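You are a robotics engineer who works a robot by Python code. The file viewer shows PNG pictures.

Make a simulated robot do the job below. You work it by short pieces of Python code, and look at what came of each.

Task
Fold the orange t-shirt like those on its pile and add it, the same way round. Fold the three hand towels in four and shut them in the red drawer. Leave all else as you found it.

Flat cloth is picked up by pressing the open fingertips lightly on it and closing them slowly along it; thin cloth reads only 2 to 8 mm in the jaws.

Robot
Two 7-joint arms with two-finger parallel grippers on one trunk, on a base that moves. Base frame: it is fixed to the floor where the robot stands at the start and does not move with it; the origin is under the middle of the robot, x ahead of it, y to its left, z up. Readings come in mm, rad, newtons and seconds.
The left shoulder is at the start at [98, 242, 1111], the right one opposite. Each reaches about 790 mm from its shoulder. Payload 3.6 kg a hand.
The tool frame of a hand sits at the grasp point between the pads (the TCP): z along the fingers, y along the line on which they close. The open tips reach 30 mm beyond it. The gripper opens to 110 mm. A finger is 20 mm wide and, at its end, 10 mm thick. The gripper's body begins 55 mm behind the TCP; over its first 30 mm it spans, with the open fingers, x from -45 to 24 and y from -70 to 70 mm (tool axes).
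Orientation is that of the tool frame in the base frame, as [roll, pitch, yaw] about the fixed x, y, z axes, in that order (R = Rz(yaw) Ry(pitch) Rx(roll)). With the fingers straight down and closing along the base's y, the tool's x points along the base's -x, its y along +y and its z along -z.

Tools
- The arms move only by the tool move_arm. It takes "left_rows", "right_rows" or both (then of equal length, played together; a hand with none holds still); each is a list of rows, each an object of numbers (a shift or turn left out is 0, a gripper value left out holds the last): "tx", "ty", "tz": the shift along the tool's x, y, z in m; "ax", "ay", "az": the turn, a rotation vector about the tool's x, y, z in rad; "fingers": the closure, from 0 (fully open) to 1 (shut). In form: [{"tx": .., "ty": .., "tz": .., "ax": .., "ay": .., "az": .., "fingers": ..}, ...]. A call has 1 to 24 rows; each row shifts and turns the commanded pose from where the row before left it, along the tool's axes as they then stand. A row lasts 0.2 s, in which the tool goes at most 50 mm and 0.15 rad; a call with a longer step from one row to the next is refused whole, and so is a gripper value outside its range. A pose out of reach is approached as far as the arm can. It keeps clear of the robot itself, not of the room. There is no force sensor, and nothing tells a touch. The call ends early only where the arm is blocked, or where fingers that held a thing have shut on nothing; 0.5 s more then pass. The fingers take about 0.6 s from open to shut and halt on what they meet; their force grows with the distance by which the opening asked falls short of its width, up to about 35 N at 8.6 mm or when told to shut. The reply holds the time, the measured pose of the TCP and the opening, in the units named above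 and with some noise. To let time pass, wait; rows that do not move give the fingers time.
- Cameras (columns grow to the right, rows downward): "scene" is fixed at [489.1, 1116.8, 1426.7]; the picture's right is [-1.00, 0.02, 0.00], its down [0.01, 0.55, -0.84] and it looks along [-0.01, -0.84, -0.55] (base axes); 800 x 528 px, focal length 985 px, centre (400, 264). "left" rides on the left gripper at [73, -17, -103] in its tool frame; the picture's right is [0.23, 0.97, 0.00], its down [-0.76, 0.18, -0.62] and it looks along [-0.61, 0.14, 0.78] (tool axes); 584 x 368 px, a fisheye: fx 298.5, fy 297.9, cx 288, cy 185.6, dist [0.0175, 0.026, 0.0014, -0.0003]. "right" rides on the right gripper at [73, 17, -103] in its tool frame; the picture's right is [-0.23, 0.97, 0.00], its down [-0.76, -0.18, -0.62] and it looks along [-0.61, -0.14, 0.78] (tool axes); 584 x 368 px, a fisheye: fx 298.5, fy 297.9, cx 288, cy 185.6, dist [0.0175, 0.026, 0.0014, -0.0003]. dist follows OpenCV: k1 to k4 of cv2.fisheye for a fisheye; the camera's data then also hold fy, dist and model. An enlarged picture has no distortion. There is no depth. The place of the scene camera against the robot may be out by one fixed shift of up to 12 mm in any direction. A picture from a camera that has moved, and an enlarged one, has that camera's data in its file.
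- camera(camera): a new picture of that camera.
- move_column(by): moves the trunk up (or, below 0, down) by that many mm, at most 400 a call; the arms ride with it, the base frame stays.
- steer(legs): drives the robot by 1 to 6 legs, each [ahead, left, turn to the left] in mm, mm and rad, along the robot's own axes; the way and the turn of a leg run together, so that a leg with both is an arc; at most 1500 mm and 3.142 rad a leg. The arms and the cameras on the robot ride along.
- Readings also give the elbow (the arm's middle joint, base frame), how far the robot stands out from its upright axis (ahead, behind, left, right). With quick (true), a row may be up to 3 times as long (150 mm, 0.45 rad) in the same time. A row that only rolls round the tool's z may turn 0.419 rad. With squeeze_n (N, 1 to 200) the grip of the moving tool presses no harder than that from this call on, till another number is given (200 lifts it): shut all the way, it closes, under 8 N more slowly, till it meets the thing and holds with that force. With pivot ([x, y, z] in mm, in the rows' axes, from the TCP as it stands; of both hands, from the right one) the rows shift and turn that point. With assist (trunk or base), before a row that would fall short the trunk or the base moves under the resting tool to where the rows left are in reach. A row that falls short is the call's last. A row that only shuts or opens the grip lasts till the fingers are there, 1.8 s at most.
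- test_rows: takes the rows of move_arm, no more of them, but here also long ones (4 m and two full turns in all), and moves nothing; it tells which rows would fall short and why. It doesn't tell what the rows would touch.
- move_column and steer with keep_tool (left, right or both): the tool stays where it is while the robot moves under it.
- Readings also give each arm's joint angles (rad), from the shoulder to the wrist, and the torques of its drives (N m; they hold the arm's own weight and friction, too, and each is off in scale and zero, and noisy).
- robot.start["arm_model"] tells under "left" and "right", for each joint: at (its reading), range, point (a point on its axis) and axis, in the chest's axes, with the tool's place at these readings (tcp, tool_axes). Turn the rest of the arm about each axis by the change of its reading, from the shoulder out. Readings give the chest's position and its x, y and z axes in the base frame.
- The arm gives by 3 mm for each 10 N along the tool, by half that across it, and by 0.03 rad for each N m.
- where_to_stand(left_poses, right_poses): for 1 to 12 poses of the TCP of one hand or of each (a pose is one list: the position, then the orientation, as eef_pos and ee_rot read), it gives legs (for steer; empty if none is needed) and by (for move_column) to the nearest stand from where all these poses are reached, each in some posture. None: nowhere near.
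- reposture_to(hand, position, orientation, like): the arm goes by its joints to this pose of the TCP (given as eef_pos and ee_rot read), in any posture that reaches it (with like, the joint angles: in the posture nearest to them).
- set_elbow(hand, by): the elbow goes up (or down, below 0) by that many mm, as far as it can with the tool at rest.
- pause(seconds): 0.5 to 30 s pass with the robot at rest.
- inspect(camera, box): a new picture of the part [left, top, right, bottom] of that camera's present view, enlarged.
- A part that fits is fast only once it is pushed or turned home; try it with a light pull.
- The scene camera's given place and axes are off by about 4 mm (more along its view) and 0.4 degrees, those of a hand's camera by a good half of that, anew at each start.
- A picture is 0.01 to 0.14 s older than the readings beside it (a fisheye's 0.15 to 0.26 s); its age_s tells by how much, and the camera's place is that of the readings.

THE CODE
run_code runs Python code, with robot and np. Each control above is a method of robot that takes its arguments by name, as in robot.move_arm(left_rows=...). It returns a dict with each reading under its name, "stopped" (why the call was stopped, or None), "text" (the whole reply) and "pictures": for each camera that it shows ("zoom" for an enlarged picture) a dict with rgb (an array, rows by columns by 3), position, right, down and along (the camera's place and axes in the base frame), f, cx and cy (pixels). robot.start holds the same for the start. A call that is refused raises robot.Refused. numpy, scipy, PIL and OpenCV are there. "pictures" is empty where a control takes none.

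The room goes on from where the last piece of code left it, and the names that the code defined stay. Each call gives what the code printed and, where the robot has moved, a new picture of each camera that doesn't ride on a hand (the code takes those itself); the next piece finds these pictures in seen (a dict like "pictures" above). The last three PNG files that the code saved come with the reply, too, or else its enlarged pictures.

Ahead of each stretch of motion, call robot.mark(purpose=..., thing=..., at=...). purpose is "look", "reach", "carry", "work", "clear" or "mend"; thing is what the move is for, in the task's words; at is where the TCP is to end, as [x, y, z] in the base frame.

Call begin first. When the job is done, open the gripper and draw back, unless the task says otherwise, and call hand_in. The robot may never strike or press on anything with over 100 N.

Request:
begin()

```text
The code runs in /workdir/runs/start0.
time_s: 0.0
left_eef_pos: [319.3, 346.5, 1019.6]
left_ee_rot: [3.142, -0.005, 3.141]
left_finger_gap: 110.0
left_joint angles: [1.189, 1.506, -0.522, 2.431, 2.822, -2.417, 1.881]
left_joint torques: [6.08, 5.01, 5.53, -2.07, -0.02, 0.06, 0.02]
left_elbow: [141.0, 551.9, 1111.9]
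right_eef_pos: [345.8, 42.8, 1007.8]
right_ee_rot: [-3.133, -0.002, 3.14]
right_finger_gap: 110.0
right_joint angles: [2.251, 0.084, -1.672, 1.939, 2.478, -1.635, 2.279]
right_joint torques: [12.31, 3.77, 5.24, -0.35, 0.27, 0.15, 0.03]
right_elbow: [381.0, -238.8, 1247.2]
trunk travel left (down, up): [-228.0, 535.0]
robot x, y, heading: [0.9, -3.1, 0.002]
stands out: [450.0, 270.0, 620.0, 300.0]
chest position: [79.5, 0.3, 1115.1]
chest axes: [[0.9756, 0.0, -0.2197], [0.0, 1.0, -0.0002], [0.2197, 0.0002, 0.9756]]
at 0 s; pictures: scene
```

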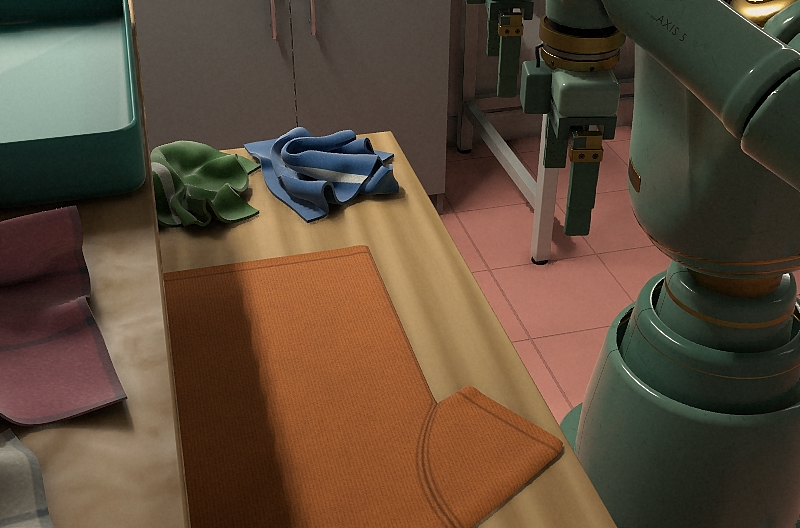

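```python
import pprint
from PIL import Image
s=robot.start
print(s.keys())
pprint.pprint({k:v for k,v in s.items() if k not in ('pictures',)})
for c in ['left','right']:
    r=robot.camera(camera=c)
    p=r['pictures'][c]
    print({k:v for k,v in p.items() if k!='rgb'})
    Image.fromarray(p['rgb']).resize((1168,736),Image.LANCZOS).save(f'{c}.png')
```

```text
dict_keys(['stopped', 'text', 'time_s', 'left_eef_pos', 'left_ee_rot', 'left_finger_gap', 'left_joint angles', 'left_joint torques', 'left_elbow', 'right_eef_pos', 'right_ee_rot', 'right_finger_gap', 'right_joint angles', 'right_joint torques', 'right_elbow', 'trunk travel left (down, up)', 'robot x, y, heading', 'stands out', 'chest position', 'chest axes', 'pictures', 'arm_model'])
{'arm_model': {'left': {'at': [1.18805,
                               1.50674,
                               -0.52116,
                               2.43212,
                               2.82237,
                               -2.41676,
                               1.88181],
                        'axis': [[0.0, -1.0, -0.0002],
                                 [0.373, -0.0002, 0.9278],
                                 [-0.0593, -0.998, 0.0237],
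                                 [0.6173, -0.0553, -0.7848],
                                 [-0.466, 0.7779, -0.4214],
                                 [-0.9129, 0.2645, 0.311],
                                 [-0.2152, 0.0002, 0.9766]],
                        'point': [[19.4, 173.4, 0.2],
                                  [19.4, 241.5, 0.2],
                                  [24.9, 334.9, -2.0],
                                  [60.8, 551.9, 10.9],
                                  [122.2, 498.5, 63.0],
                                  [213.5, 346.1, 145.5],
                                  [225.3, 346.1, 91.8]],
                        'range': [[-1.15192, 2.96706],
                                  [-0.40143, 2.56563],
                                  [-2.56563, 2.56563],
                                  [0.03491, 2.51327],
                                  [-2.86234, 2.86234],
                                  [-2.86234, 2.86234],
                                  [-3.00197, 3.00197]],
                        'slides': [False,
                                   False,
                                   False,
                                   False,
                                   False,
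                                   False,
                                   False],
                        'tcp': [254.4, 346.1, -40.0],
                        'tool_axes': [[-0.9766, -0.0007, -0.2152],
                                      [-0.0007, 1.0, -0.0003],
                                      [0.2152, -0.0002, -0.9766]]},
               'right': {'at': [2.25078,
                                0.08343,
                                -1.67237,
                                1.93924,
                                2.47819,
                                -1.63625,
                                2.27957],
                         'axis': [[0.0, -1.0, -0.0002],
                                  [0.6291, 0.0002, -0.7773],
                                  [0.7746, -0.0834, 0.6269],
                                  [-0.6193, 0.1008, 0.7786],
                                  [-0.1594, 0.9549, -0.2504],
                                  [0.7528, 0.5578, -0.3496],
                                  [0.2178, -0.0089, -0.976]],
                         'point': [[19.4, -173.9, 0.1],
                                   [19.4, -241.9, 0.1],
                                   [91.9, -249.7, 58.8],
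                                   [264.8, -239.1, 195.0],
                                   [272.5, -142.9, 188.7],
                                   [241.3, 44.1, 139.6],
                                   [253.3, 43.6, 85.9]],
                         'range': [[-1.15192, 2.96706],
                                   [-0.40143, 2.56563],
                                   [-2.56563, 2.56563],
                                   [0.03491, 2.51327],
                                   [-2.86234, 2.86234],
                                   [-2.86234, 2.86234],
                                   [-3.00197, 3.00197]],
                         'slides': [False,
                                    False,
                                    False,
                                    False,
                                    False,
                                    False,
                                    False],
                         'tcp': [282.7, 42.4, -45.8],
                         'tool_axes': [[-0.976, 0.0021, -0.2178],
                                       [0.004, 1.0, -0.0083],
                                       [0.2178, -0.0089, -0.976]]}},
 'chest axes': [[0.9756, 0.0, -0.2197],
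                [0.0, 1.0, -0.0002],
                [0.2197, 0.0002, 0.9756]],
 'chest position': [79.5, 0.3, 1115.1],
 'left_ee_rot': [3.142, -0.005, 3.141],
 'left_eef_pos': [319.3, 346.5, 1019.6],
 'left_elbow': [141.0, 551.9, 1111.9],
 'left_finger_gap': 110.0,
 'left_joint angles': [1.189, 1.506, -0.522, 2.431, 2.822, -2.417, 1.881],
 'left_joint torques': [6.08, 5.01, 5.53, -2.07, -0.02, 0.06, 0.02],
 'right_ee_rot': [-3.133, -0.002, 3.14],
 'right_eef_pos': [345.8, 42.8, 1007.8],
 'right_elbow': [381.0, -238.8, 1247.2],
 'right_finger_gap': 110.0,
 'right_joint angles': [2.251, 0.084, -1.672, 1.939, 2.478, -1.635, 2.279],
 'right_joint torques': [12.31, 3.77, 5.24, -0.35, 0.27, 0.15, 0.03],
 'robot x, y, heading': [0.9, -3.1, 0.002],
 'stands out': [450.0, 270.0, 620.0, 300.0],
 'stopped': None,
 'text': 'time_s: 0.0\n'
         'left_eef_pos: [319.3, 346.5, 1019.6]\n'
         'left_ee_rot: [3.142, -0.005, 3.141]\n'
         'left_finger_gap: 110.0\n'
         'left_joint angles: [1.189, 1.506, -0.522, 2.431, 2.822, -2.417, '
         '1.881]\n'
         'left_joint torques: [6.08, 5.01, 5.53, -2.07, -0.02, 0.06, 0.02]\n'
         'left_elbow: [141.0, 551.9, 1111.9]\n'
         'right_eef_pos: [345.8, 42.8, 1007.8]\n'
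         'right_ee_rot: [-3.133, -0.002, 3.14]\n'
         'right_finger_gap: 110.0\n'
         'right_joint angles: [2.251, 0.084, -1.672, 1.939, 2.478, -1.635, '
         '2.279]\n'
         'right_joint torques: [12.31, 3.77, 5.24, -0.35, 0.27, 0.15, 0.03]\n'
         'right_elbow: [381.0, -238.8, 1247.2]\n'
         'trunk travel left (down, up): [-228.0, 535.0]\n'
         'robot x, y, heading: [0.9, -3.1, 0.002]\n'
         'stands out: [450.0, 270.0, 620.0, 300.0]\n'
         'chest position: [79.5, 0.3, 1115.1]\n'
         'chest axes: [[0.9756, 0.0, -0.2197], [0.0, 1.0, -0.0002], [0.2197, '
         '0.0002, 0.9756]]',
 'time_s': 0.0,
 'trunk travel left (down, up)': [-228.0, 535.0]}
{'position': array([ 247.9,  329.1, 1123.1]), 'right': array([-2.262e-01,  9.741e-01,  4.000e-04]), 'down': array([0.7649, 0.1774, 0.6191]), 'along': array([ 0.603 ,  0.1404, -0.7853]), 'f': 298.5, 'cx': 288.0, 'cy': 185.6, 'fy': 297.9, 'dist': array([ 0.0175,  0.026 ,  0.0014, -0.0003]), 'model': 'fisheye', 'age_s': 0.201}
{'position': array([ 272.2,   61.4, 1110.9]), 'right': array([ 0.231 ,  0.9729, -0.0099]), 'down': array([ 0.7625, -0.1746,  0.623 ]), 'along': array([ 0.6044, -0.1514, -0.7822]), 'f': 298.5, 'cx': 288.0, 'cy': 185.6, 'fy': 297.9, 'dist': array([ 0.0175,  0.026 ,  0.0014, -0.0003]), 'model': 'fisheye', 'age_s': 0.159}
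at 0 s; pictures: left.png, right.png
```

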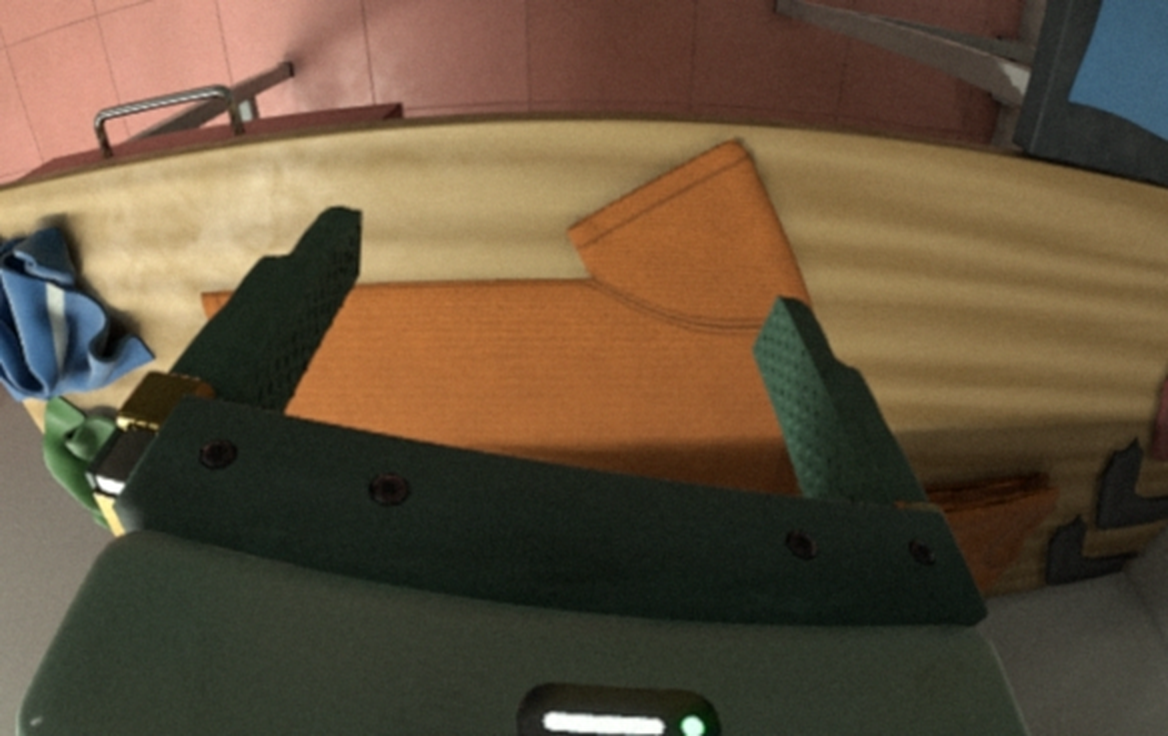

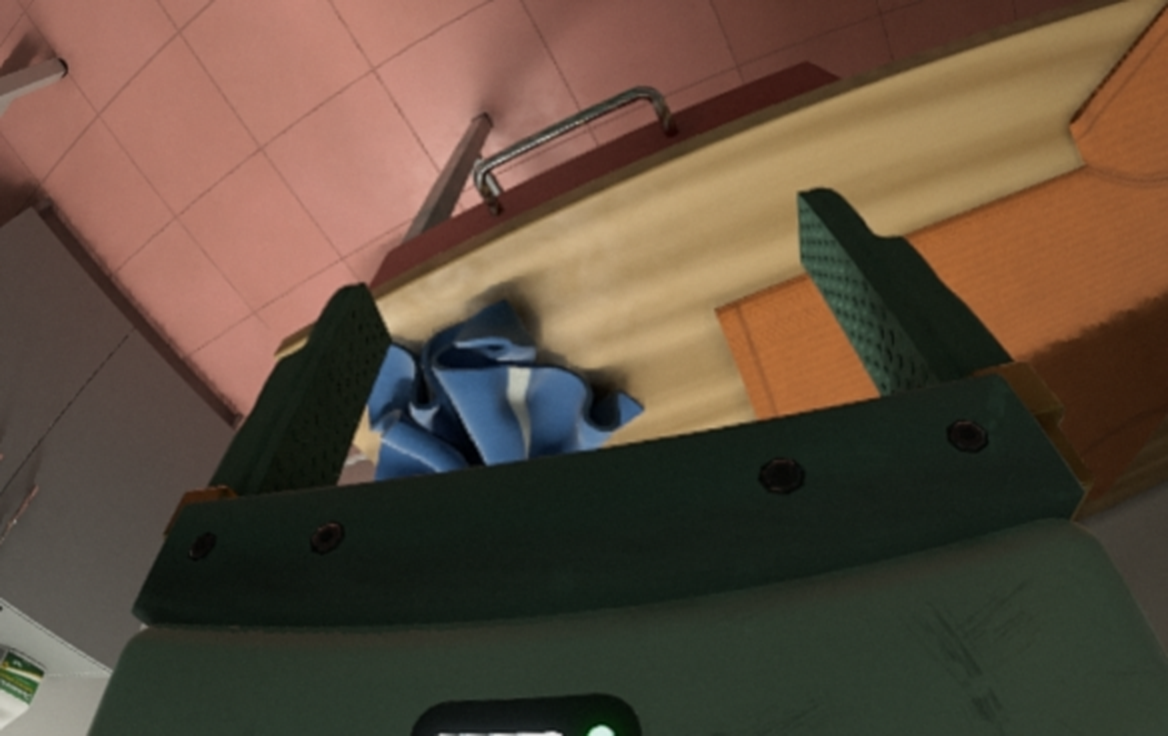

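```python
def zoom(cam,box,name):
    r=robot.inspect(camera=cam,box=box)
    p=r['pictures']['zoom']
    Image.fromarray(p['rgb']).save(name)
    return p
p=zoom('scene',[0,0,400,264],'a.png'); print(p['rgb'].shape,{k:v for k,v in p.items() if k!='rgb'})
p=zoom('scene',[0,200,400,528],'b.png')
p=zoom('left',[400,100,584,330],'c.png');print(p['rgb'].shape,{k:v for k,v in p.items() if k!='rgb'})
```

```text
(528, 800, 3) {'position': array([ 489.1, 1116.8, 1426.7]), 'right': array([-0.9998,  0.0176,  0.    ]), 'down': array([ 0.0097,  0.5497, -0.8353]), 'along': array([-0.0147, -0.8352, -0.5498]), 'f': 1970.5, 'cx': 800.0, 'cy': 528.0, 'age_s': 0.112}
(584, 584, 3) {'position': array([ 247.9,  329.1, 1123.1]), 'right': array([-2.262e-01,  9.741e-01,  4.000e-04]), 'down': array([0.7649, 0.1774, 0.6191]), 'along': array([ 0.603 ,  0.1404, -0.7853]), 'f': 491.6, 'cx': -189.0, 'cy': 208.2, 'age_s': 0.201}
at 0 s; pictures: a.png, b.png, c.png
```

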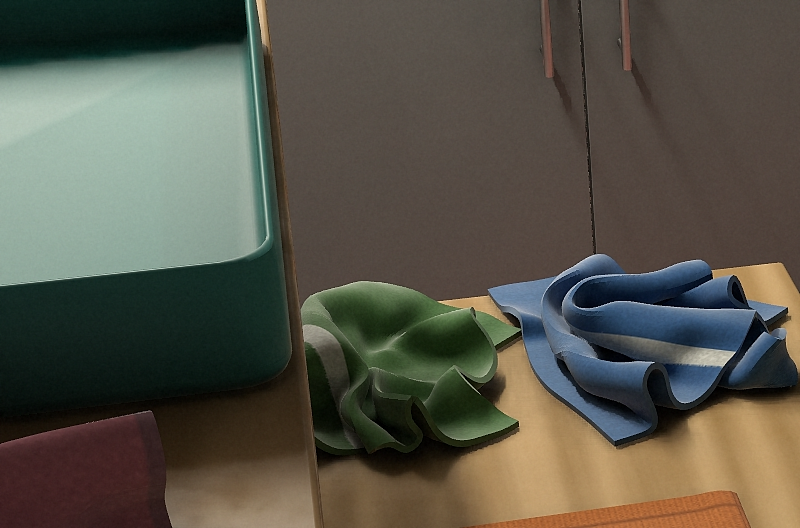

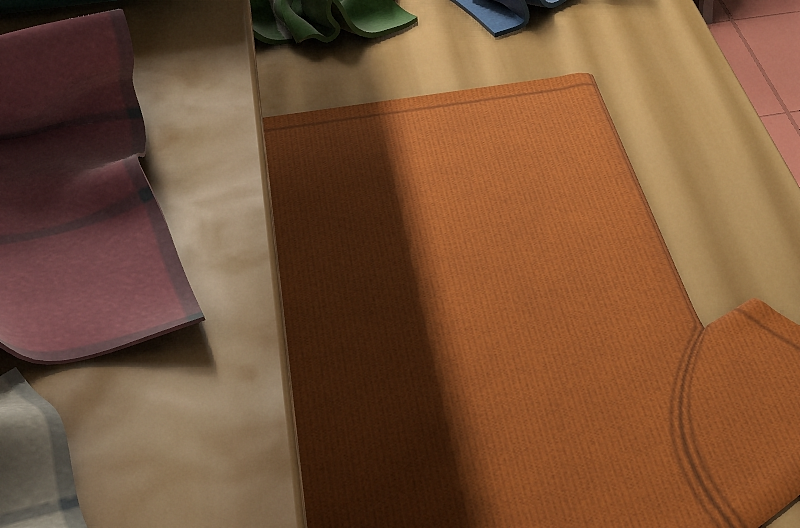

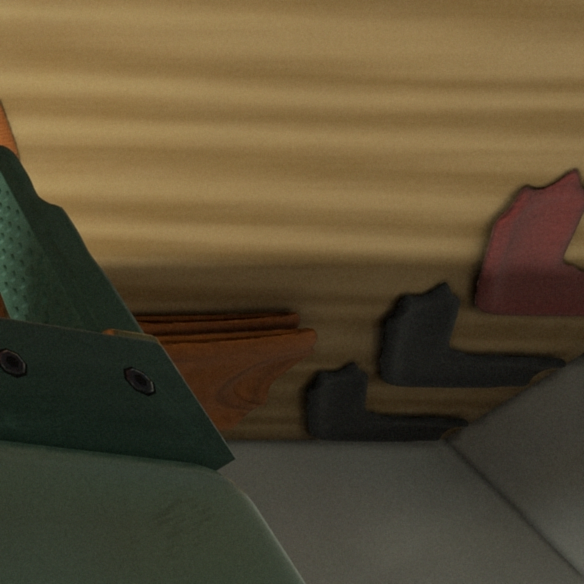

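```python
import cv2
from scipy.spatial.transform import Rotation as Rot, Slerp
def ray(p,u,v):
    fy=p.get('fy',p['f'])
    x=(u-p['cx'])/p['f']; y=(v-p['cy'])/fy
    if p.get('model')=='fisheye':
        rd=np.hypot(x,y); th=rd; k=p['dist']
        for _ in range(20):
            f=th*(1+k[0]*th**2+k[1]*th**4+k[2]*th**6+k[3]*th**8)-rd
            df=1+3*k[0]*th**2+5*k[1]*th**4+7*k[2]*th**6+9*k[3]*th**8
            th-=f/df
        d=np.array([np.sin(th)*x/max(rd,1e-9),np.sin(th)*y/max(rd,1e-9),np.cos(th)])
    else: d=np.array([x,y,1.])
    w=d[0]*np.array(p['right'])+d[1]*np.array(p['down'])+d[2]*np.array(p['along'])
    return np.array(p['position'],float),w/np.linalg.norm(w)
def proj(p,P):
    P=np.asarray(P,float); D=P-np.array(p['position'])
    x=D@np.array(p['right']);y=D@np.array(p['down']);z=D@np.array(p['along'])
    fy=p.get('fy',p['f'])
    if p.get('model')=='fisheye':
        r=np.hypot(x,y); th=np.arctan2(r,z);k=p['dist']
        rd=th*(1+k[0]*th**2+k[1]*th**4+k[2]*th**6+k[3]*th**8)
        s=rd/np.maximum(r,1e-9)
        u=p['cx']+p['f']*x*s; v=p['cy']+fy*y*s
        bad=th>1.5
    else:
        u=p['cx']+p['f']*x/np.maximum(z,1e-6); v=p['cy']+fy*y/np.maximum(z,1e-6); bad=z<=0
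    u=np.where(bad,-1e4,u);v=np.where(bad,-1e4,v)
    return u,v
def onz(p,u,v,z):
    o,d=ray(p,u,v); return o+d*(z-o[2])/d[2]
def tri(*obs):
    A=np.zeros((3,3));b=np.zeros(3);rs=[]
    for p,u,v in obs:
        o,d=ray(p,u,v);M=np.eye(3)-np.outer(d,d);A+=M;b+=M@o;rs.append((o,M))
    X=np.linalg.solve(A,b)
    return X.round(1),[round(float(np.linalg.norm(M@(X-o))),1) for o,M in rs]
def cam(c):
    return robot.camera(camera=c)['pictures'][c]
S0=cam('scene');L0=cam('left');R0=cam('right')
print('hem corner',tri((S0,368,246),(L0,101,146.5),(R0,358,155)))
print('armpit',tri((S0,437,402),(L0,296,139),(R0,543,82.5)))
print('sleeve1',tri((S0,468,386),(L0,284,116),(R0,535,63)))
print('sleeve2',tri((S0,565,446),(L0,368,69)))
print('blue corner',tri((S0,308,222),(L0,77.5,179),(R0,322.5,204)))
print('handle',tri((L0,49,58),(R0,239,85)),tri((L0,115,46),(R0,328,45)))
print('handle base',tri((L0,53,78),(R0,248,105)),tri((L0,119,66),(R0,335,67)))
print('drawer corner',tri((L0,201,51),(R0,404,31)))
```

```text
hem corner (array([504.9,  98.7, 778.4]), [6.8, 1.5, 5.3])
armpit (array([434.6, 383.2, 778.6]), [5.4, 0.8, 4.7])
sleeve1 (array([403.6, 360.6, 780.5]), [4.1, 0.3, 4.3])
sleeve2 (array([321. , 443.3, 777. ]), [1.8, 1.8])
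blue corner (array([583.1,  36.7, 776.4]), [6.0, 1.4, 5.1])
handle (array([396.7, -44.4, 698.5]), [2.7, 2.7]) (array([367.2,  91. , 701.4]), [2.5, 2.5])
handle base (array([431.8, -41.1, 698. ]), [3.6, 3.6]) (array([401.1,  95.2, 696.8]), [1.9, 1.9])
drawer corner (array([374.5, 216.3, 648.9]), [1.6, 1.6])
at 0 s; pictures: none, as the robot has not moved
```

```python
def ortho(p,z,xr,yr,s=1.0,grid=100,name=None):
    # top view: image up = +x, image left = +y
    xs=np.arange(xr[1],xr[0],-1/s); ys=np.arange(yr[1],yr[0],-1/s)
    X,Y=np.meshgrid(xs,ys,indexing='ij')
    u,v=proj(p,np.stack([X,Y,np.full_like(X,z)],-1))
    im=cv2.remap(np.ascontiguousarray(p['rgb']),u.astype(np.float32),v.astype(np.float32),cv2.INTER_CUBIC)
    if grid:
        ov=im.copy()
        for x in np.arange(np.ceil(xr[0]/grid)*grid,xr[1],grid):
            r=int(round((xr[1]-x)*s)); cv2.line(ov,(0,r),(im.shape[1],r),(255,255,255),1)
        for y in np.arange(np.ceil(yr[0]/grid)*grid,yr[1],grid):
            c=int(round((yr[1]-y)*s)); cv2.line(ov,(c,0),(c,im.shape[0]),(255,255,255),1)
        im=cv2.addWeighted(ov,0.3,im,0.7,0)
        for x in np.arange(np.ceil(xr[0]/grid)*grid,xr[1],grid):
            r=int(round((xr[1]-x)*s)); cv2.putText(im,f'{x:.0f}',(2,r-2),0,0.4,(255,255,0),1)
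        for y in np.arange(np.ceil(yr[0]/grid)*grid,yr[1],grid):
            c=int(round((yr[1]-y)*s)); cv2.putText(im,f'{y:.0f}',(c+2,12),0,0.4,(0,255,255),1)
    if name: Image.fromarray(im).save(name)
    return im
ortho(S0,777,(100,1200),(-400,1300),0.7,name='a.png')
ortho(L0,777,(100,1200),(-400,1300),0.7,name='b.png')
ortho(R0,777,(100,1200),(-400,1300),0.7,name='c.png')
```

```text
at 0 s; pictures: a.png, b.png, c.png
```

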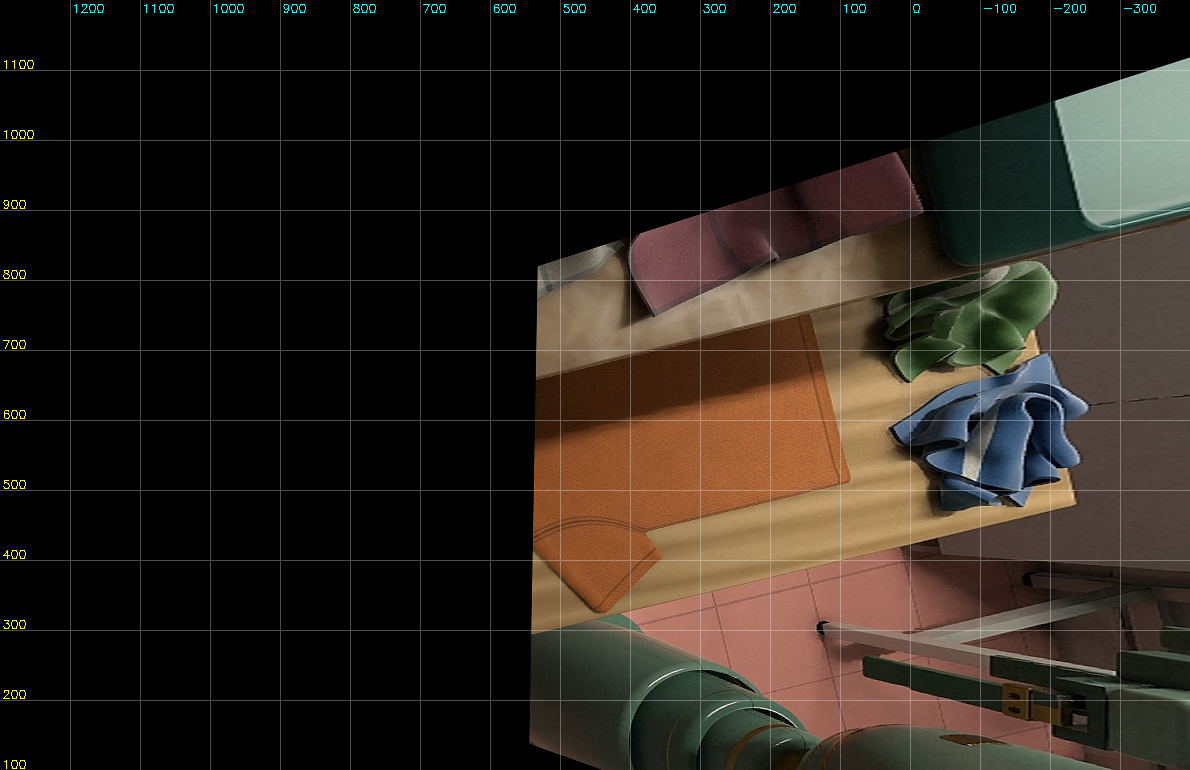

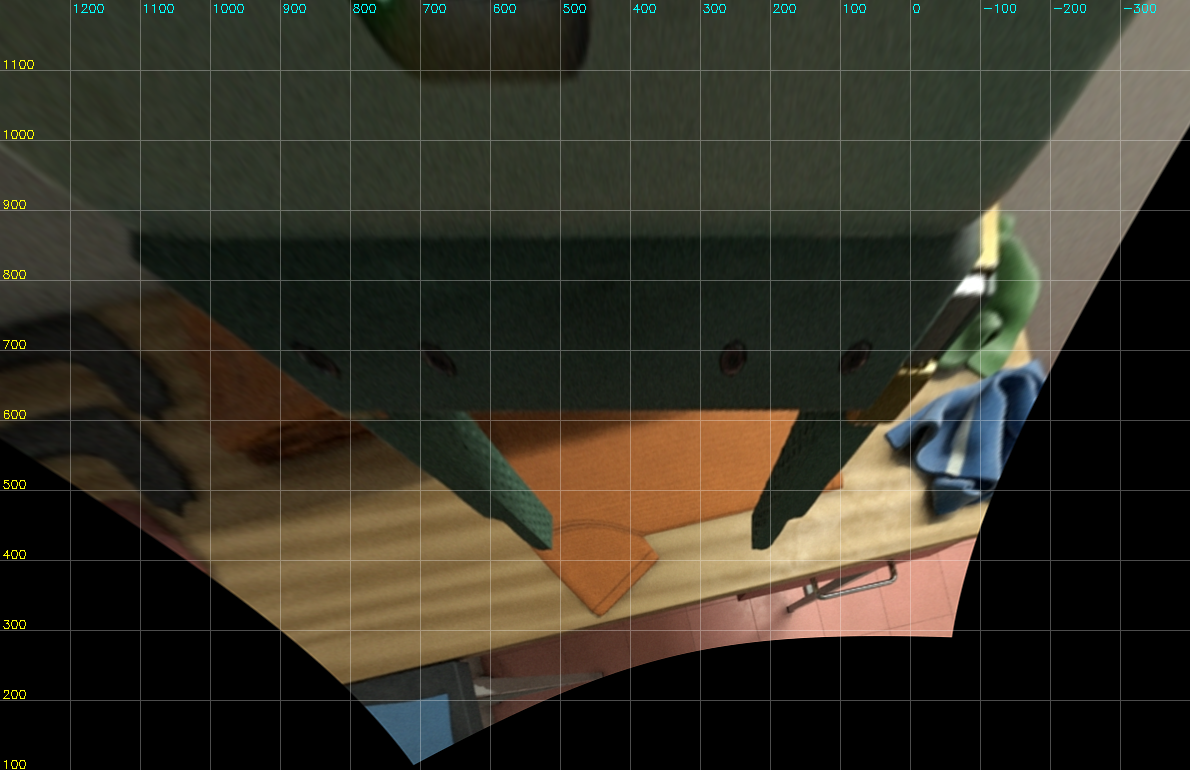

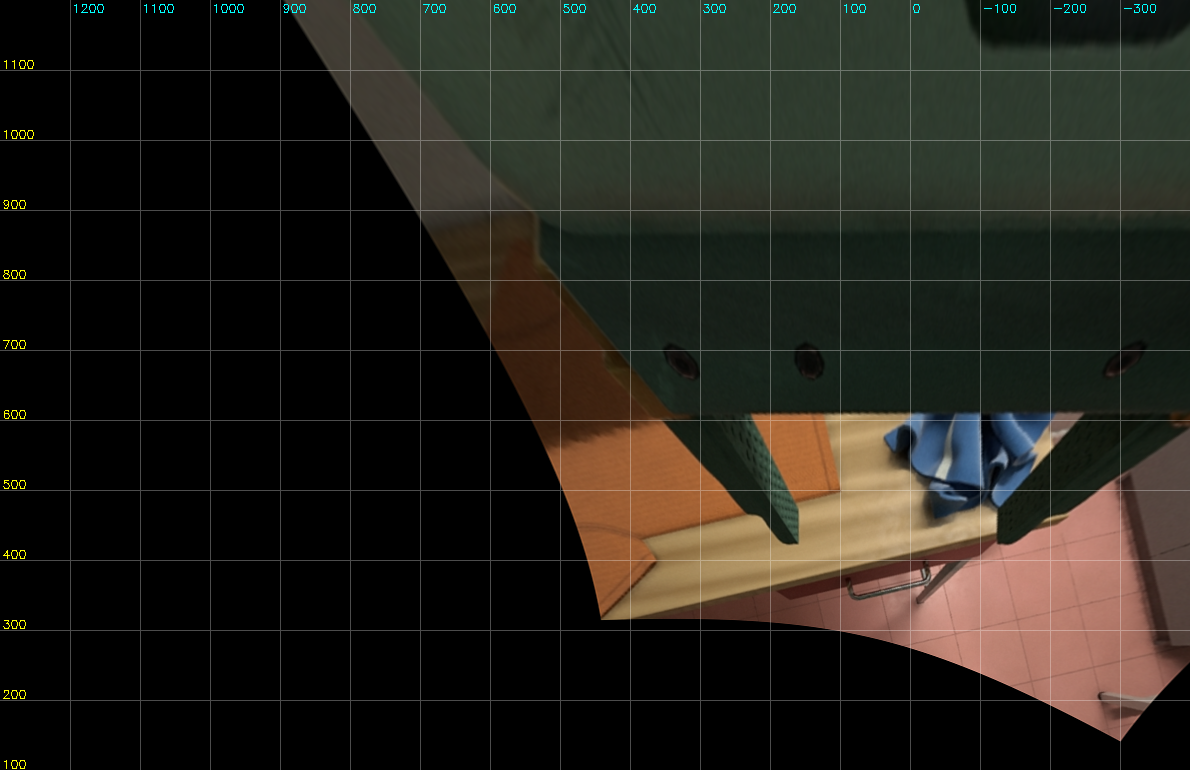

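```python
p=zoom('left',[370,0,584,130],'a.png')
p=zoom('left',[0,90,130,290],'b.png')
p=zoom('right',[0,0,220,368],'c.png')
```

```text
at 0 s; pictures: a.png, b.png, c.png
```

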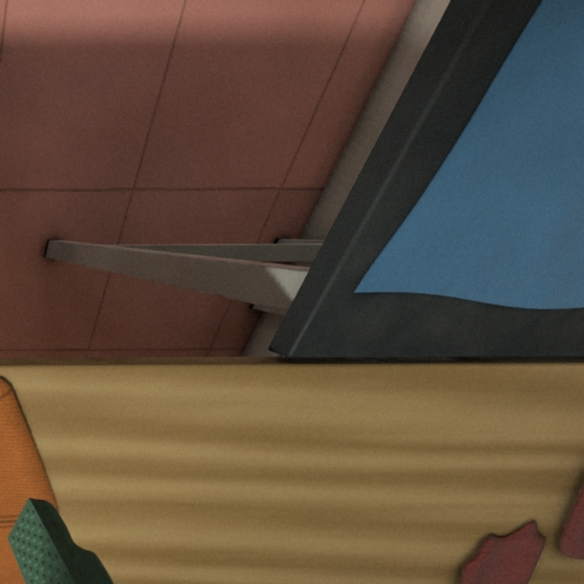

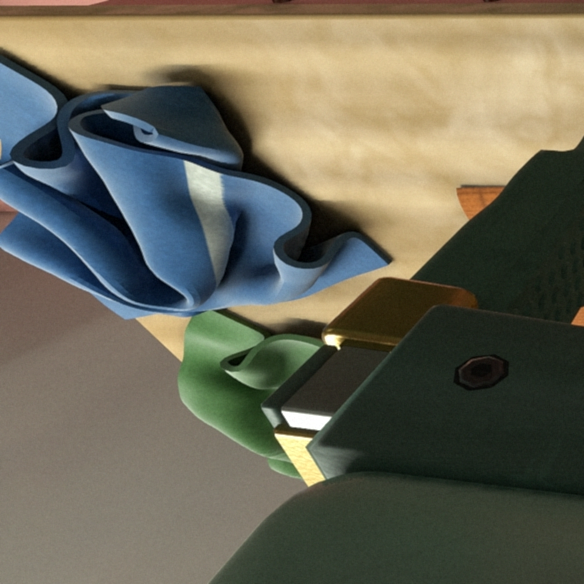

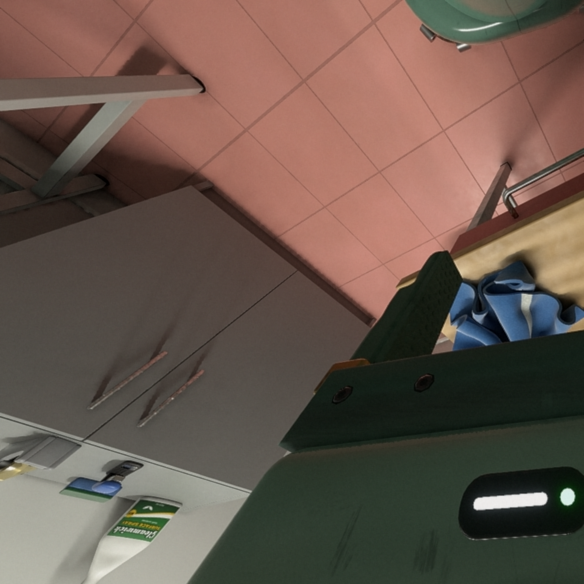

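```python
TH=np.radians(13.4)
Rt=Rot.from_euler('z',TH).as_matrix()
def W(a,b,z): return Rt@np.array([a,b,z],float)      # table frame -> base
def T(P): return (Rt.T@np.asarray(P,float))
def ori(yaw=0,tilt=0,roll=0,spin=0):
    # degrees, table frame. tilt: fingers lean towards +a ; roll: fingers lean towards +b ; spin about tool z
    return Rt@Rot.from_euler('z',yaw,degrees=True).as_matrix()@Rot.from_euler('y',-tilt,degrees=True).as_matrix()@Rot.from_euler('x',roll,degrees=True).as_matrix()@np.diag([-1.,1,-1])@Rot.from_euler('z',spin,degrees=True).as_matrix()
last=dict(robot.start)
def upd(r):
    for k,v in r.items():
        if k!='pictures': last[k]=v
    return r
def pose(h):
    return np.array(last[h+'_eef_pos'],float),Rot.from_euler('xyz',last[h+'_ee_rot']).as_matrix()
def status():
    for h in ('left','right'):
        p,R=pose(h); Rr=Rt.T@R
        print(h,'T',T(p).round(1),'z',Rr[:,2].round(2),'y',Rr[:,1].round(2),'gap',last[h+'_finger_gap'],'elbow',T(last[h+'_elbow']).round(0),'q',np.round(last[h+'_joint angles'],2))
    x,y,hd=last['robot x, y, heading']
    print('base',T([x,y,0]).round(0)[:2],round(hd-TH,3),'chest',T(last['chest position']).round(0),'bow',np.round(np.degrees(np.arcsin(last['chest axes'][2][0])),1),'trunk',last['trunk travel left (down, up)'],'t',last['time_s'],'stopped',last['stopped'])
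def rows_from(p0,R0,seq):
    rows=[];p,R=p0,R0
    for (p1,R1,f) in seq:
        d=R.T@(p1-p)/1000; w=Rot.from_matrix(R.T@R1).as_rotvec()
        row=dict(tx=float(d[0]),ty=float(d[1]),tz=float(d[2]),ax=float(w[0]),ay=float(w[1]),az=float(w[2]))
        if f is not None: row['fingers']=float(np.clip(f,0,1))
        rows.append(row);p,R=p1,R1
    return rows
def plan(way,step=45,astep=0.135):
    # way: {hand:[(p,R,f),...]} same number of waypoints; returns {hand:seq}
    hs=list(way);n=len(way[hs[0]]);cur={h:pose(h) for h in hs};out={h:[] for h in hs}
    fc={h:1-last[h+'_finger_gap']/110 for h in hs}
    for i in range(n):
        st=step[i] if isinstance(step,(list,tuple)) else step
        tg={}
        k=1
        for h in hs:
            p,R,f=way[h][i]
            p=cur[h][0] if p is None else np.asarray(p,float); R=cur[h][1] if R is None else R
            tg[h]=(p,R,f)
            k=max(k,int(np.ceil(np.linalg.norm(p-cur[h][0])/st-1e-6)),int(np.ceil(Rot.from_matrix(cur[h][1].T@R).magnitude()/astep-1e-6)))
        for h in hs:
            p,R,f=tg[h];p0,R0=cur[h];w=Rot.from_matrix(R0.T@R).as_rotvec()
            for j in range(1,k+1):
                s=j/k
                out[h].append((p0+(p-p0)*s,R0@Rot.from_rotvec(w*s).as_matrix(),f))
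            cur[h]=(p,R)
    return out
def run(seqs,**kw):
    hs=list(seqs);n=len(seqs[hs[0]])
    allrows={h:rows_from(*pose(h),seqs[h]) for h in hs}
    nch=int(np.ceil(n/24)); sz=int(np.ceil(n/nch))
    for i in range(0,n,sz):
        r=upd(robot.move_arm(**{h+'_rows':allrows[h][i:i+sz] for h in hs},**kw))
        err={h:round(float(np.linalg.norm(pose(h)[0]-seqs[h][min(i+sz,n)-1][0])),1) for h in hs}
        if r['stopped'] or max(err.values())>12:
            print('STOP',r['stopped'],err); print(r['text'][:600]); return False
    return True
def go(step=45,astep=0.135,kw={},**way):
    return run(plan(way,step,astep),**kw)
def test(**way):
    hs=list(way)
    rows={}
    for h in hs:
        cur=pose(h);seq=[]
        for p,R,f in way[h]:
            p=cur[0] if p is None else np.asarray(p,float);R=cur[1] if R is None else R
            seq.append((p,R,f));cur=(p,R)
        rows[h+'_rows']=rows_from(*pose(h),seq)
    r=robot.test_rows(**rows); print(r['text']); return r
def show(p,name,rot=True,s=2):
    im=Image.fromarray(p['rgb']); im=im.resize((im.width*s,im.height*s),Image.LANCZOS)
    if rot: im=im.rotate(180)
    im.save(name)
status()
wl=[(W(480,290,1070),ori(20,38),None)]; wr=[(W(440,-40,1060),ori(5,38),None)]
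test(left=wl,right=wr)
```

```text
left T [ 390.9  263.1 1019.6] z [-0.  0. -1.] y [ 0.23  0.97 -0.  ] gap 110.0 elbow [ 265.  504. 1112.] q [ 1.19  1.51 -0.52  2.43  2.82 -2.42  1.88]
right T [ 346.3  -38.5 1007.8] z [-0.   -0.01 -1.  ] y [ 0.23  0.97 -0.01] gap 110.0 elbow [ 315. -321. 1247.] q [ 2.25  0.08 -1.67  1.94  2.48 -1.64  2.28]
base [ 0. -3.] -0.232 chest [  77.  -18. 1115.] bow 12.7 trunk [-228.0, 535.0] t 0.0 stopped None
every row is in reach
at 0 s; pictures: scene
```

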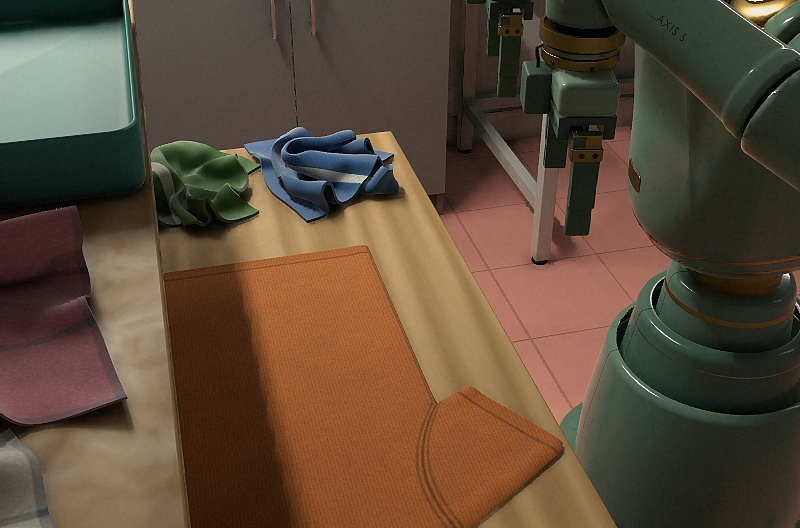

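```python
robot.mark(purpose='look',thing='t-shirt, its pile and the hand towels',at=wl[0][0].round().tolist())
go(left=wl,right=wr);status()
L1=cam('left');R1=cam('right');show(L1,'a.png');show(R1,'b.png')
```

```text
left T [ 480.3  289.7 1070.5] z [ 0.58  0.21 -0.79] y [-0.34  0.94 -0.  ] gap 110.0 elbow [ 276.  500. 1109.] q [ 1.25  1.46 -0.5   2.5   2.22 -2.45  2.36]
right T [ 439.7  -40.1 1060.3] z [ 0.61  0.05 -0.79] y [-0.09  1.   -0.  ] gap 110.0 elbow [ 307. -335. 1256.] q [ 2.27  0.14 -1.63  2.04  1.83 -1.66  2.15]
base [ 0. -3.] -0.232 chest [  77.  -18. 1116.] bow 12.6 trunk [-228.0, 535.0] t 2.1 stopped None
at 2 s; pictures: scene, a.png, b.png
```

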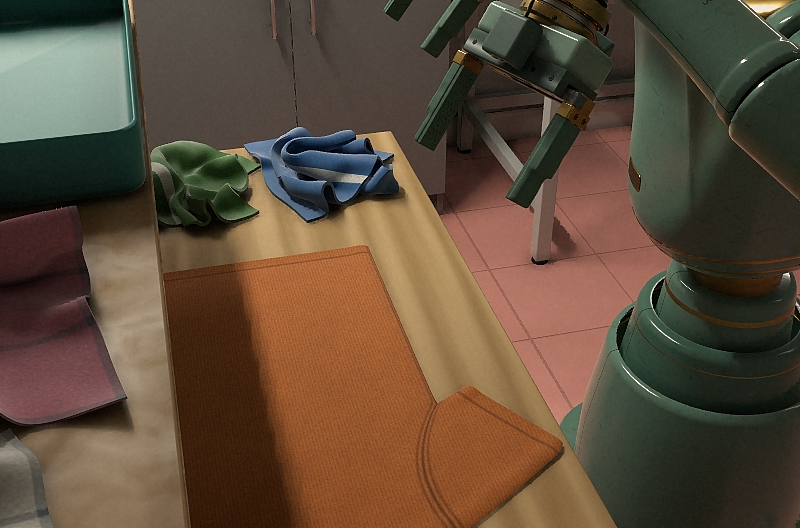

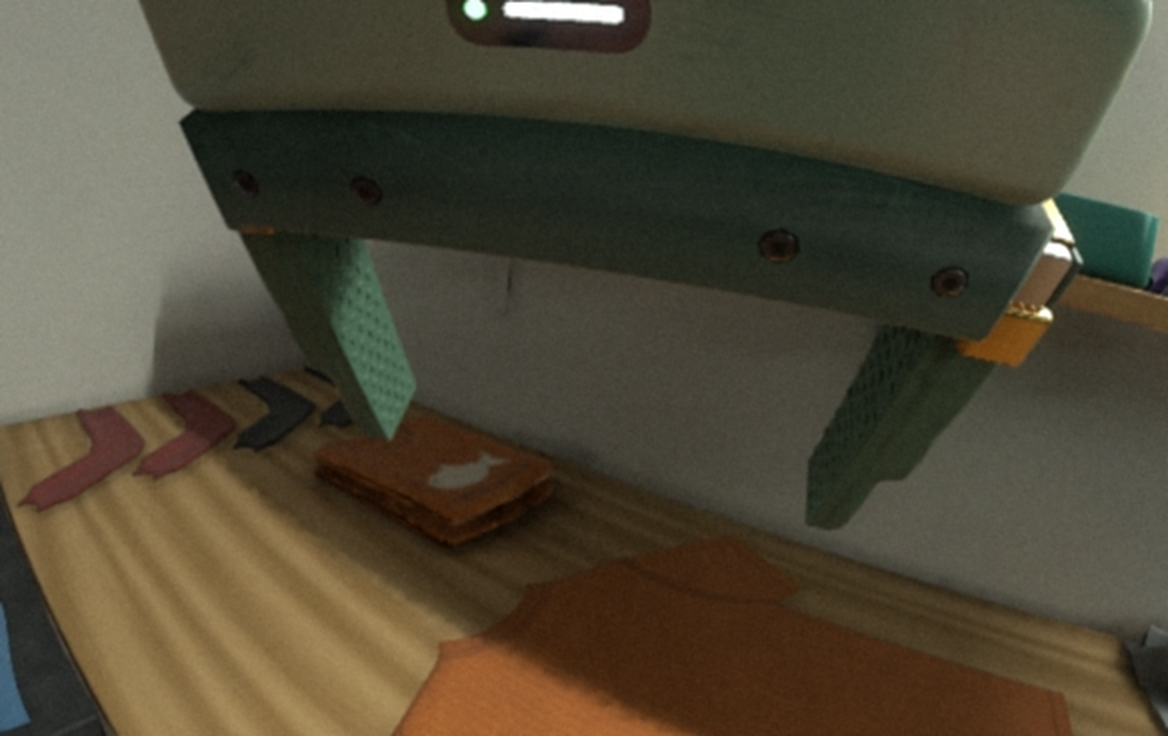

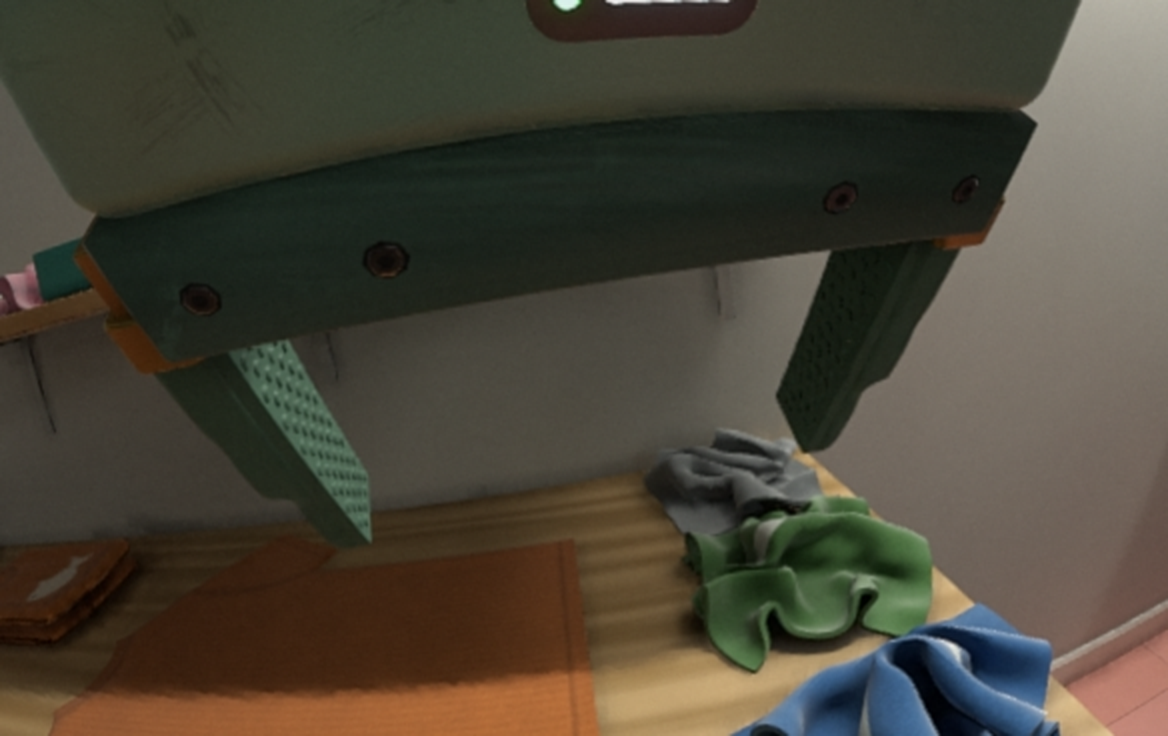

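```python
def orthoT(p,z,ar,br,s=1.0,grid=100,name=None,gain=1.0):
    xs=np.arange(ar[1],ar[0],-1/s); ys=np.arange(br[1],br[0],-1/s)
    X,Y=np.meshgrid(xs,ys,indexing='ij')
    P=np.stack([X,Y,np.full_like(X,z)],-1)@Rt.T
    u,v=proj(p,P)
    im=cv2.remap(np.ascontiguousarray(p['rgb']),u.astype(np.float32),v.astype(np.float32),cv2.INTER_CUBIC)
    if gain!=1: im=(255*(im/255.)**(1/gain)).astype(np.uint8)
    if grid:
        ov=im.copy()
        for x in np.arange(np.ceil(ar[0]/grid)*grid,ar[1],grid):
            r=int(round((ar[1]-x)*s)); cv2.line(ov,(0,r),(im.shape[1],r),(255,255,255),1)
        for y in np.arange(np.ceil(br[0]/grid)*grid,br[1],grid):
            c=int(round((br[1]-y)*s)); cv2.line(ov,(c,0),(c,im.shape[0]),(255,255,255),1)
        im=cv2.addWeighted(ov,0.25,im,0.75,0)
        for x in np.arange(np.ceil(ar[0]/grid)*grid,ar[1],grid):
            r=int(round((ar[1]-x)*s)); cv2.putText(im,f'{x:.0f}',(2,r-2),0,0.4,(255,255,0),1)
        for y in np.arange(np.ceil(br[0]/grid)*grid,br[1],grid):
            c=int(round((br[1]-y)*s)); cv2.putText(im,f'{y:.0f}',(c+2,12),0,0.4,(0,255,255),1)
    if name: Image.fromarray(im).save(name)
    return im
def zoom(cam,box,name=None,gain=1.0,s=1):
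    p=robot.inspect(camera=cam,box=[int(x) for x in box])['pictures']['zoom']
    if name:
        im=p['rgb']
        if gain!=1: im=(255*(im/255.)**(1/gain)).astype(np.uint8)
        im=Image.fromarray(im)
        if s!=1: im=im.resize((int(im.width*s),int(im.height*s)),Image.LANCZOS)
        if cam!='scene': im=im.rotate(180)
        im.save(name)
    return p
orthoT(L1,777,(350,1100),(-400,1200),0.8,name='a.png',gain=1.4)
orthoT(R1,777,(350,1100),(-400,1200),0.8,name='b.png',gain=1.4)
ZP=zoom('left',[295,65,435,185],'c.png',gain=1.6,s=2)
```

```text
at 2 s; pictures: a.png, b.png, c.png
```

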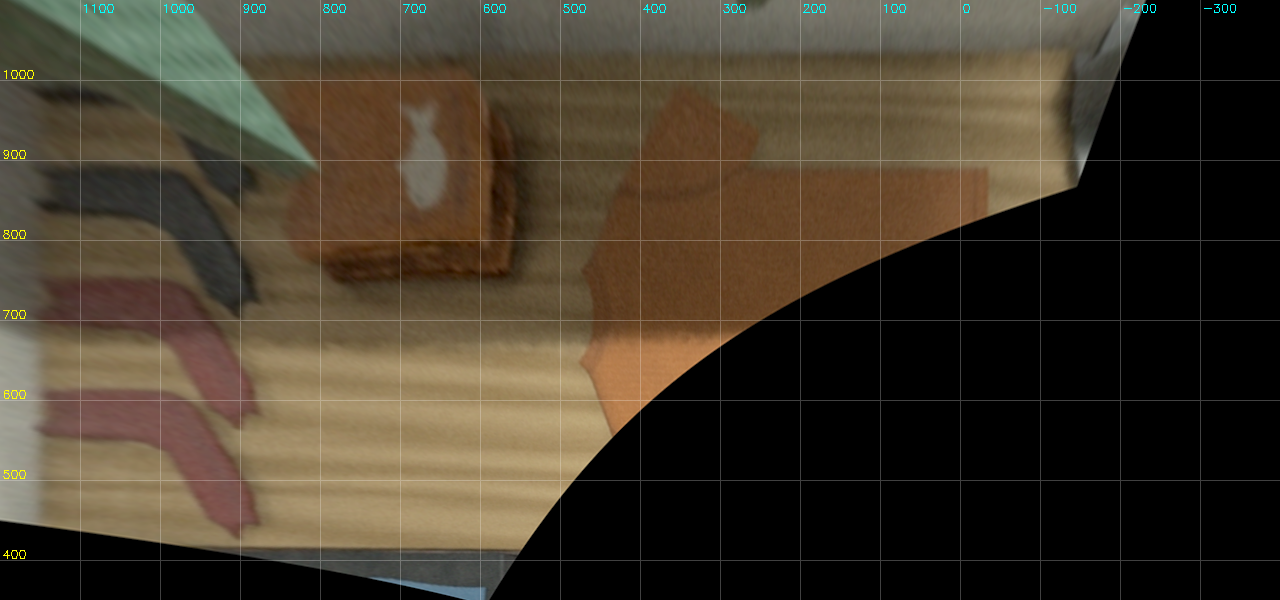

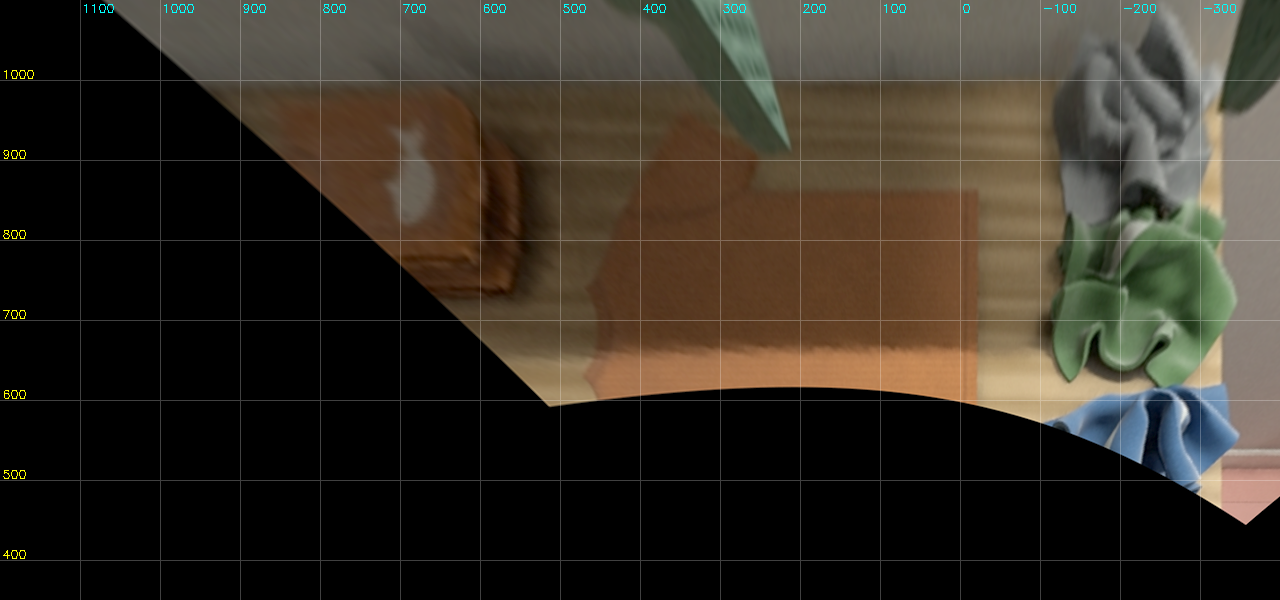

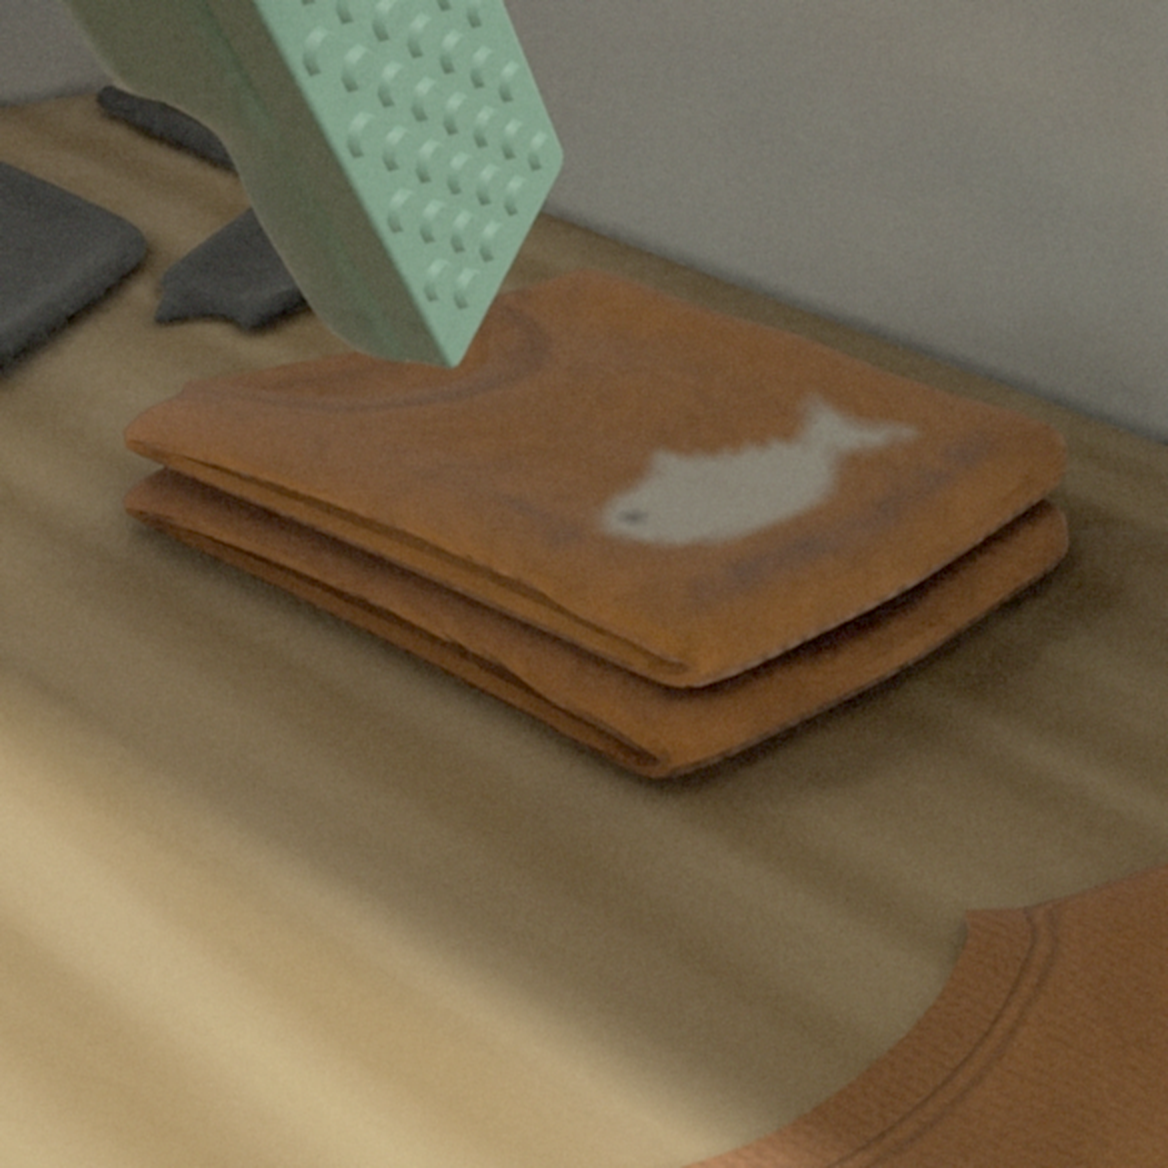

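```python
L1b=cam('left');R1b=cam('right')
for p in (L1,L1b,R1,R1b): print(T(p['position']).round(1),(Rt.T@p['along']).round(4),(Rt.T@p['right']).round(4),p['age_s'])
print(cv2.phaseCorrelate(L1['rgb'][:150].mean(2),L1b['rgb'][:150].mean(2)),cv2.phaseCorrelate(R1['rgb'][:150].mean(2),R1b['rgb'][:150].mean(2)))
def un(u,v,s=2): return (584*s-1-u+0.5)/s-0.5,(368*s-1-v+0.5)/s-0.5   # from rotated 2x picture
def ona(p,u,v,a):
    o,d=ray(p,u,v);o=T(o);d=T(d);return (o+d*(a-o[0])/d[0]).round(0)
for a in (740,760):
    print('shelf R',ona(R1,*un(0,318),a),ona(R1,*un(0,342),a),ona(R1,*un(95,290),a),ona(R1,*un(105,312),a))
    print('shelf L',ona(L1,*un(1075,275),a),ona(L1,*un(1060,302),a),ona(L1,*un(1167,297),a),ona(L1,*un(1167,331),a))
for uv in [(130,5),(146,150),(160,270),(187,520)]:
    print([T(onz(S0,*uv,z)).round(0) for z in (1050,1100,1150)])
print('brackets',ona(R1,*un(55,432),1005),ona(R1,*un(337,378),1005),ona(R1,*un(727,316),1005),ona(L1,*un(507,312),1005))
zoom('right',[470,140,584,254],'a.png',gain=1.4,s=1.5);zoom('left',[0,180,100,280],'b.png',gain=1.4,s=1.5)
zoom('right',[100,20,280,200],'c.png',gain=1.3,s=2)
```

```text
[ 373.5  231.8 1106.6] [ 0.854   0.4608 -0.2412] [-0.5008  0.854  -0.1414] 0.192
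[ 373.5  231.8 1106.6] [ 0.854   0.4608 -0.2412] [-0.5008  0.854  -0.1414] 0.192
[ 317.1  -33.1 1096.6] [ 0.9685 -0.0585 -0.2421] [0.0941 0.986  0.1378] 0.183
[ 317.1  -33.1 1096.6] [ 0.9685 -0.0585 -0.2421] [0.0941 0.986  0.1378] 0.183
((0.023654406791365545, -0.019285638271242078), 1.005120494110311) ((-0.001499072093452014, 0.006055451983300486), 1.006736791010031)
shelf R [ 740.  461. 1118.] [ 740.  469. 1097.] [ 740.  335. 1118.] [ 740.  329. 1098.]
shelf L [ 740.  134. 1129.] [ 740.  140. 1112.] [ 740.   77. 1130.] [ 740.   72. 1112.]
shelf R [ 760.  484. 1119.] [ 760.  493. 1097.] [ 760.  352. 1119.] [ 760.  347. 1098.]
shelf L [ 760.  129. 1130.] [ 760.  135. 1112.] [ 760.   68. 1132.] [ 760.   63. 1112.]
[array([ 759., -187., 1050.]), array([ 756.,  -33., 1100.]), array([ 753.,  121., 1150.])]
[array([ 756.,  196., 1050.]), array([ 753.,  299., 1100.]), array([ 750.,  402., 1150.])]
[array([ 754.,  385., 1050.]), array([ 752.,  463., 1100.]), array([ 749.,  541., 1150.])]
[array([ 753.,  617., 1050.]), array([ 750.,  664., 1100.]), array([ 748.,  712., 1150.])]
brackets [1005.  720.  949.] [1005.  234.  956.] [1005. -248.  957.] [1005.  710.  965.]
at 2 s; pictures: a.png, b.png, c.png
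```

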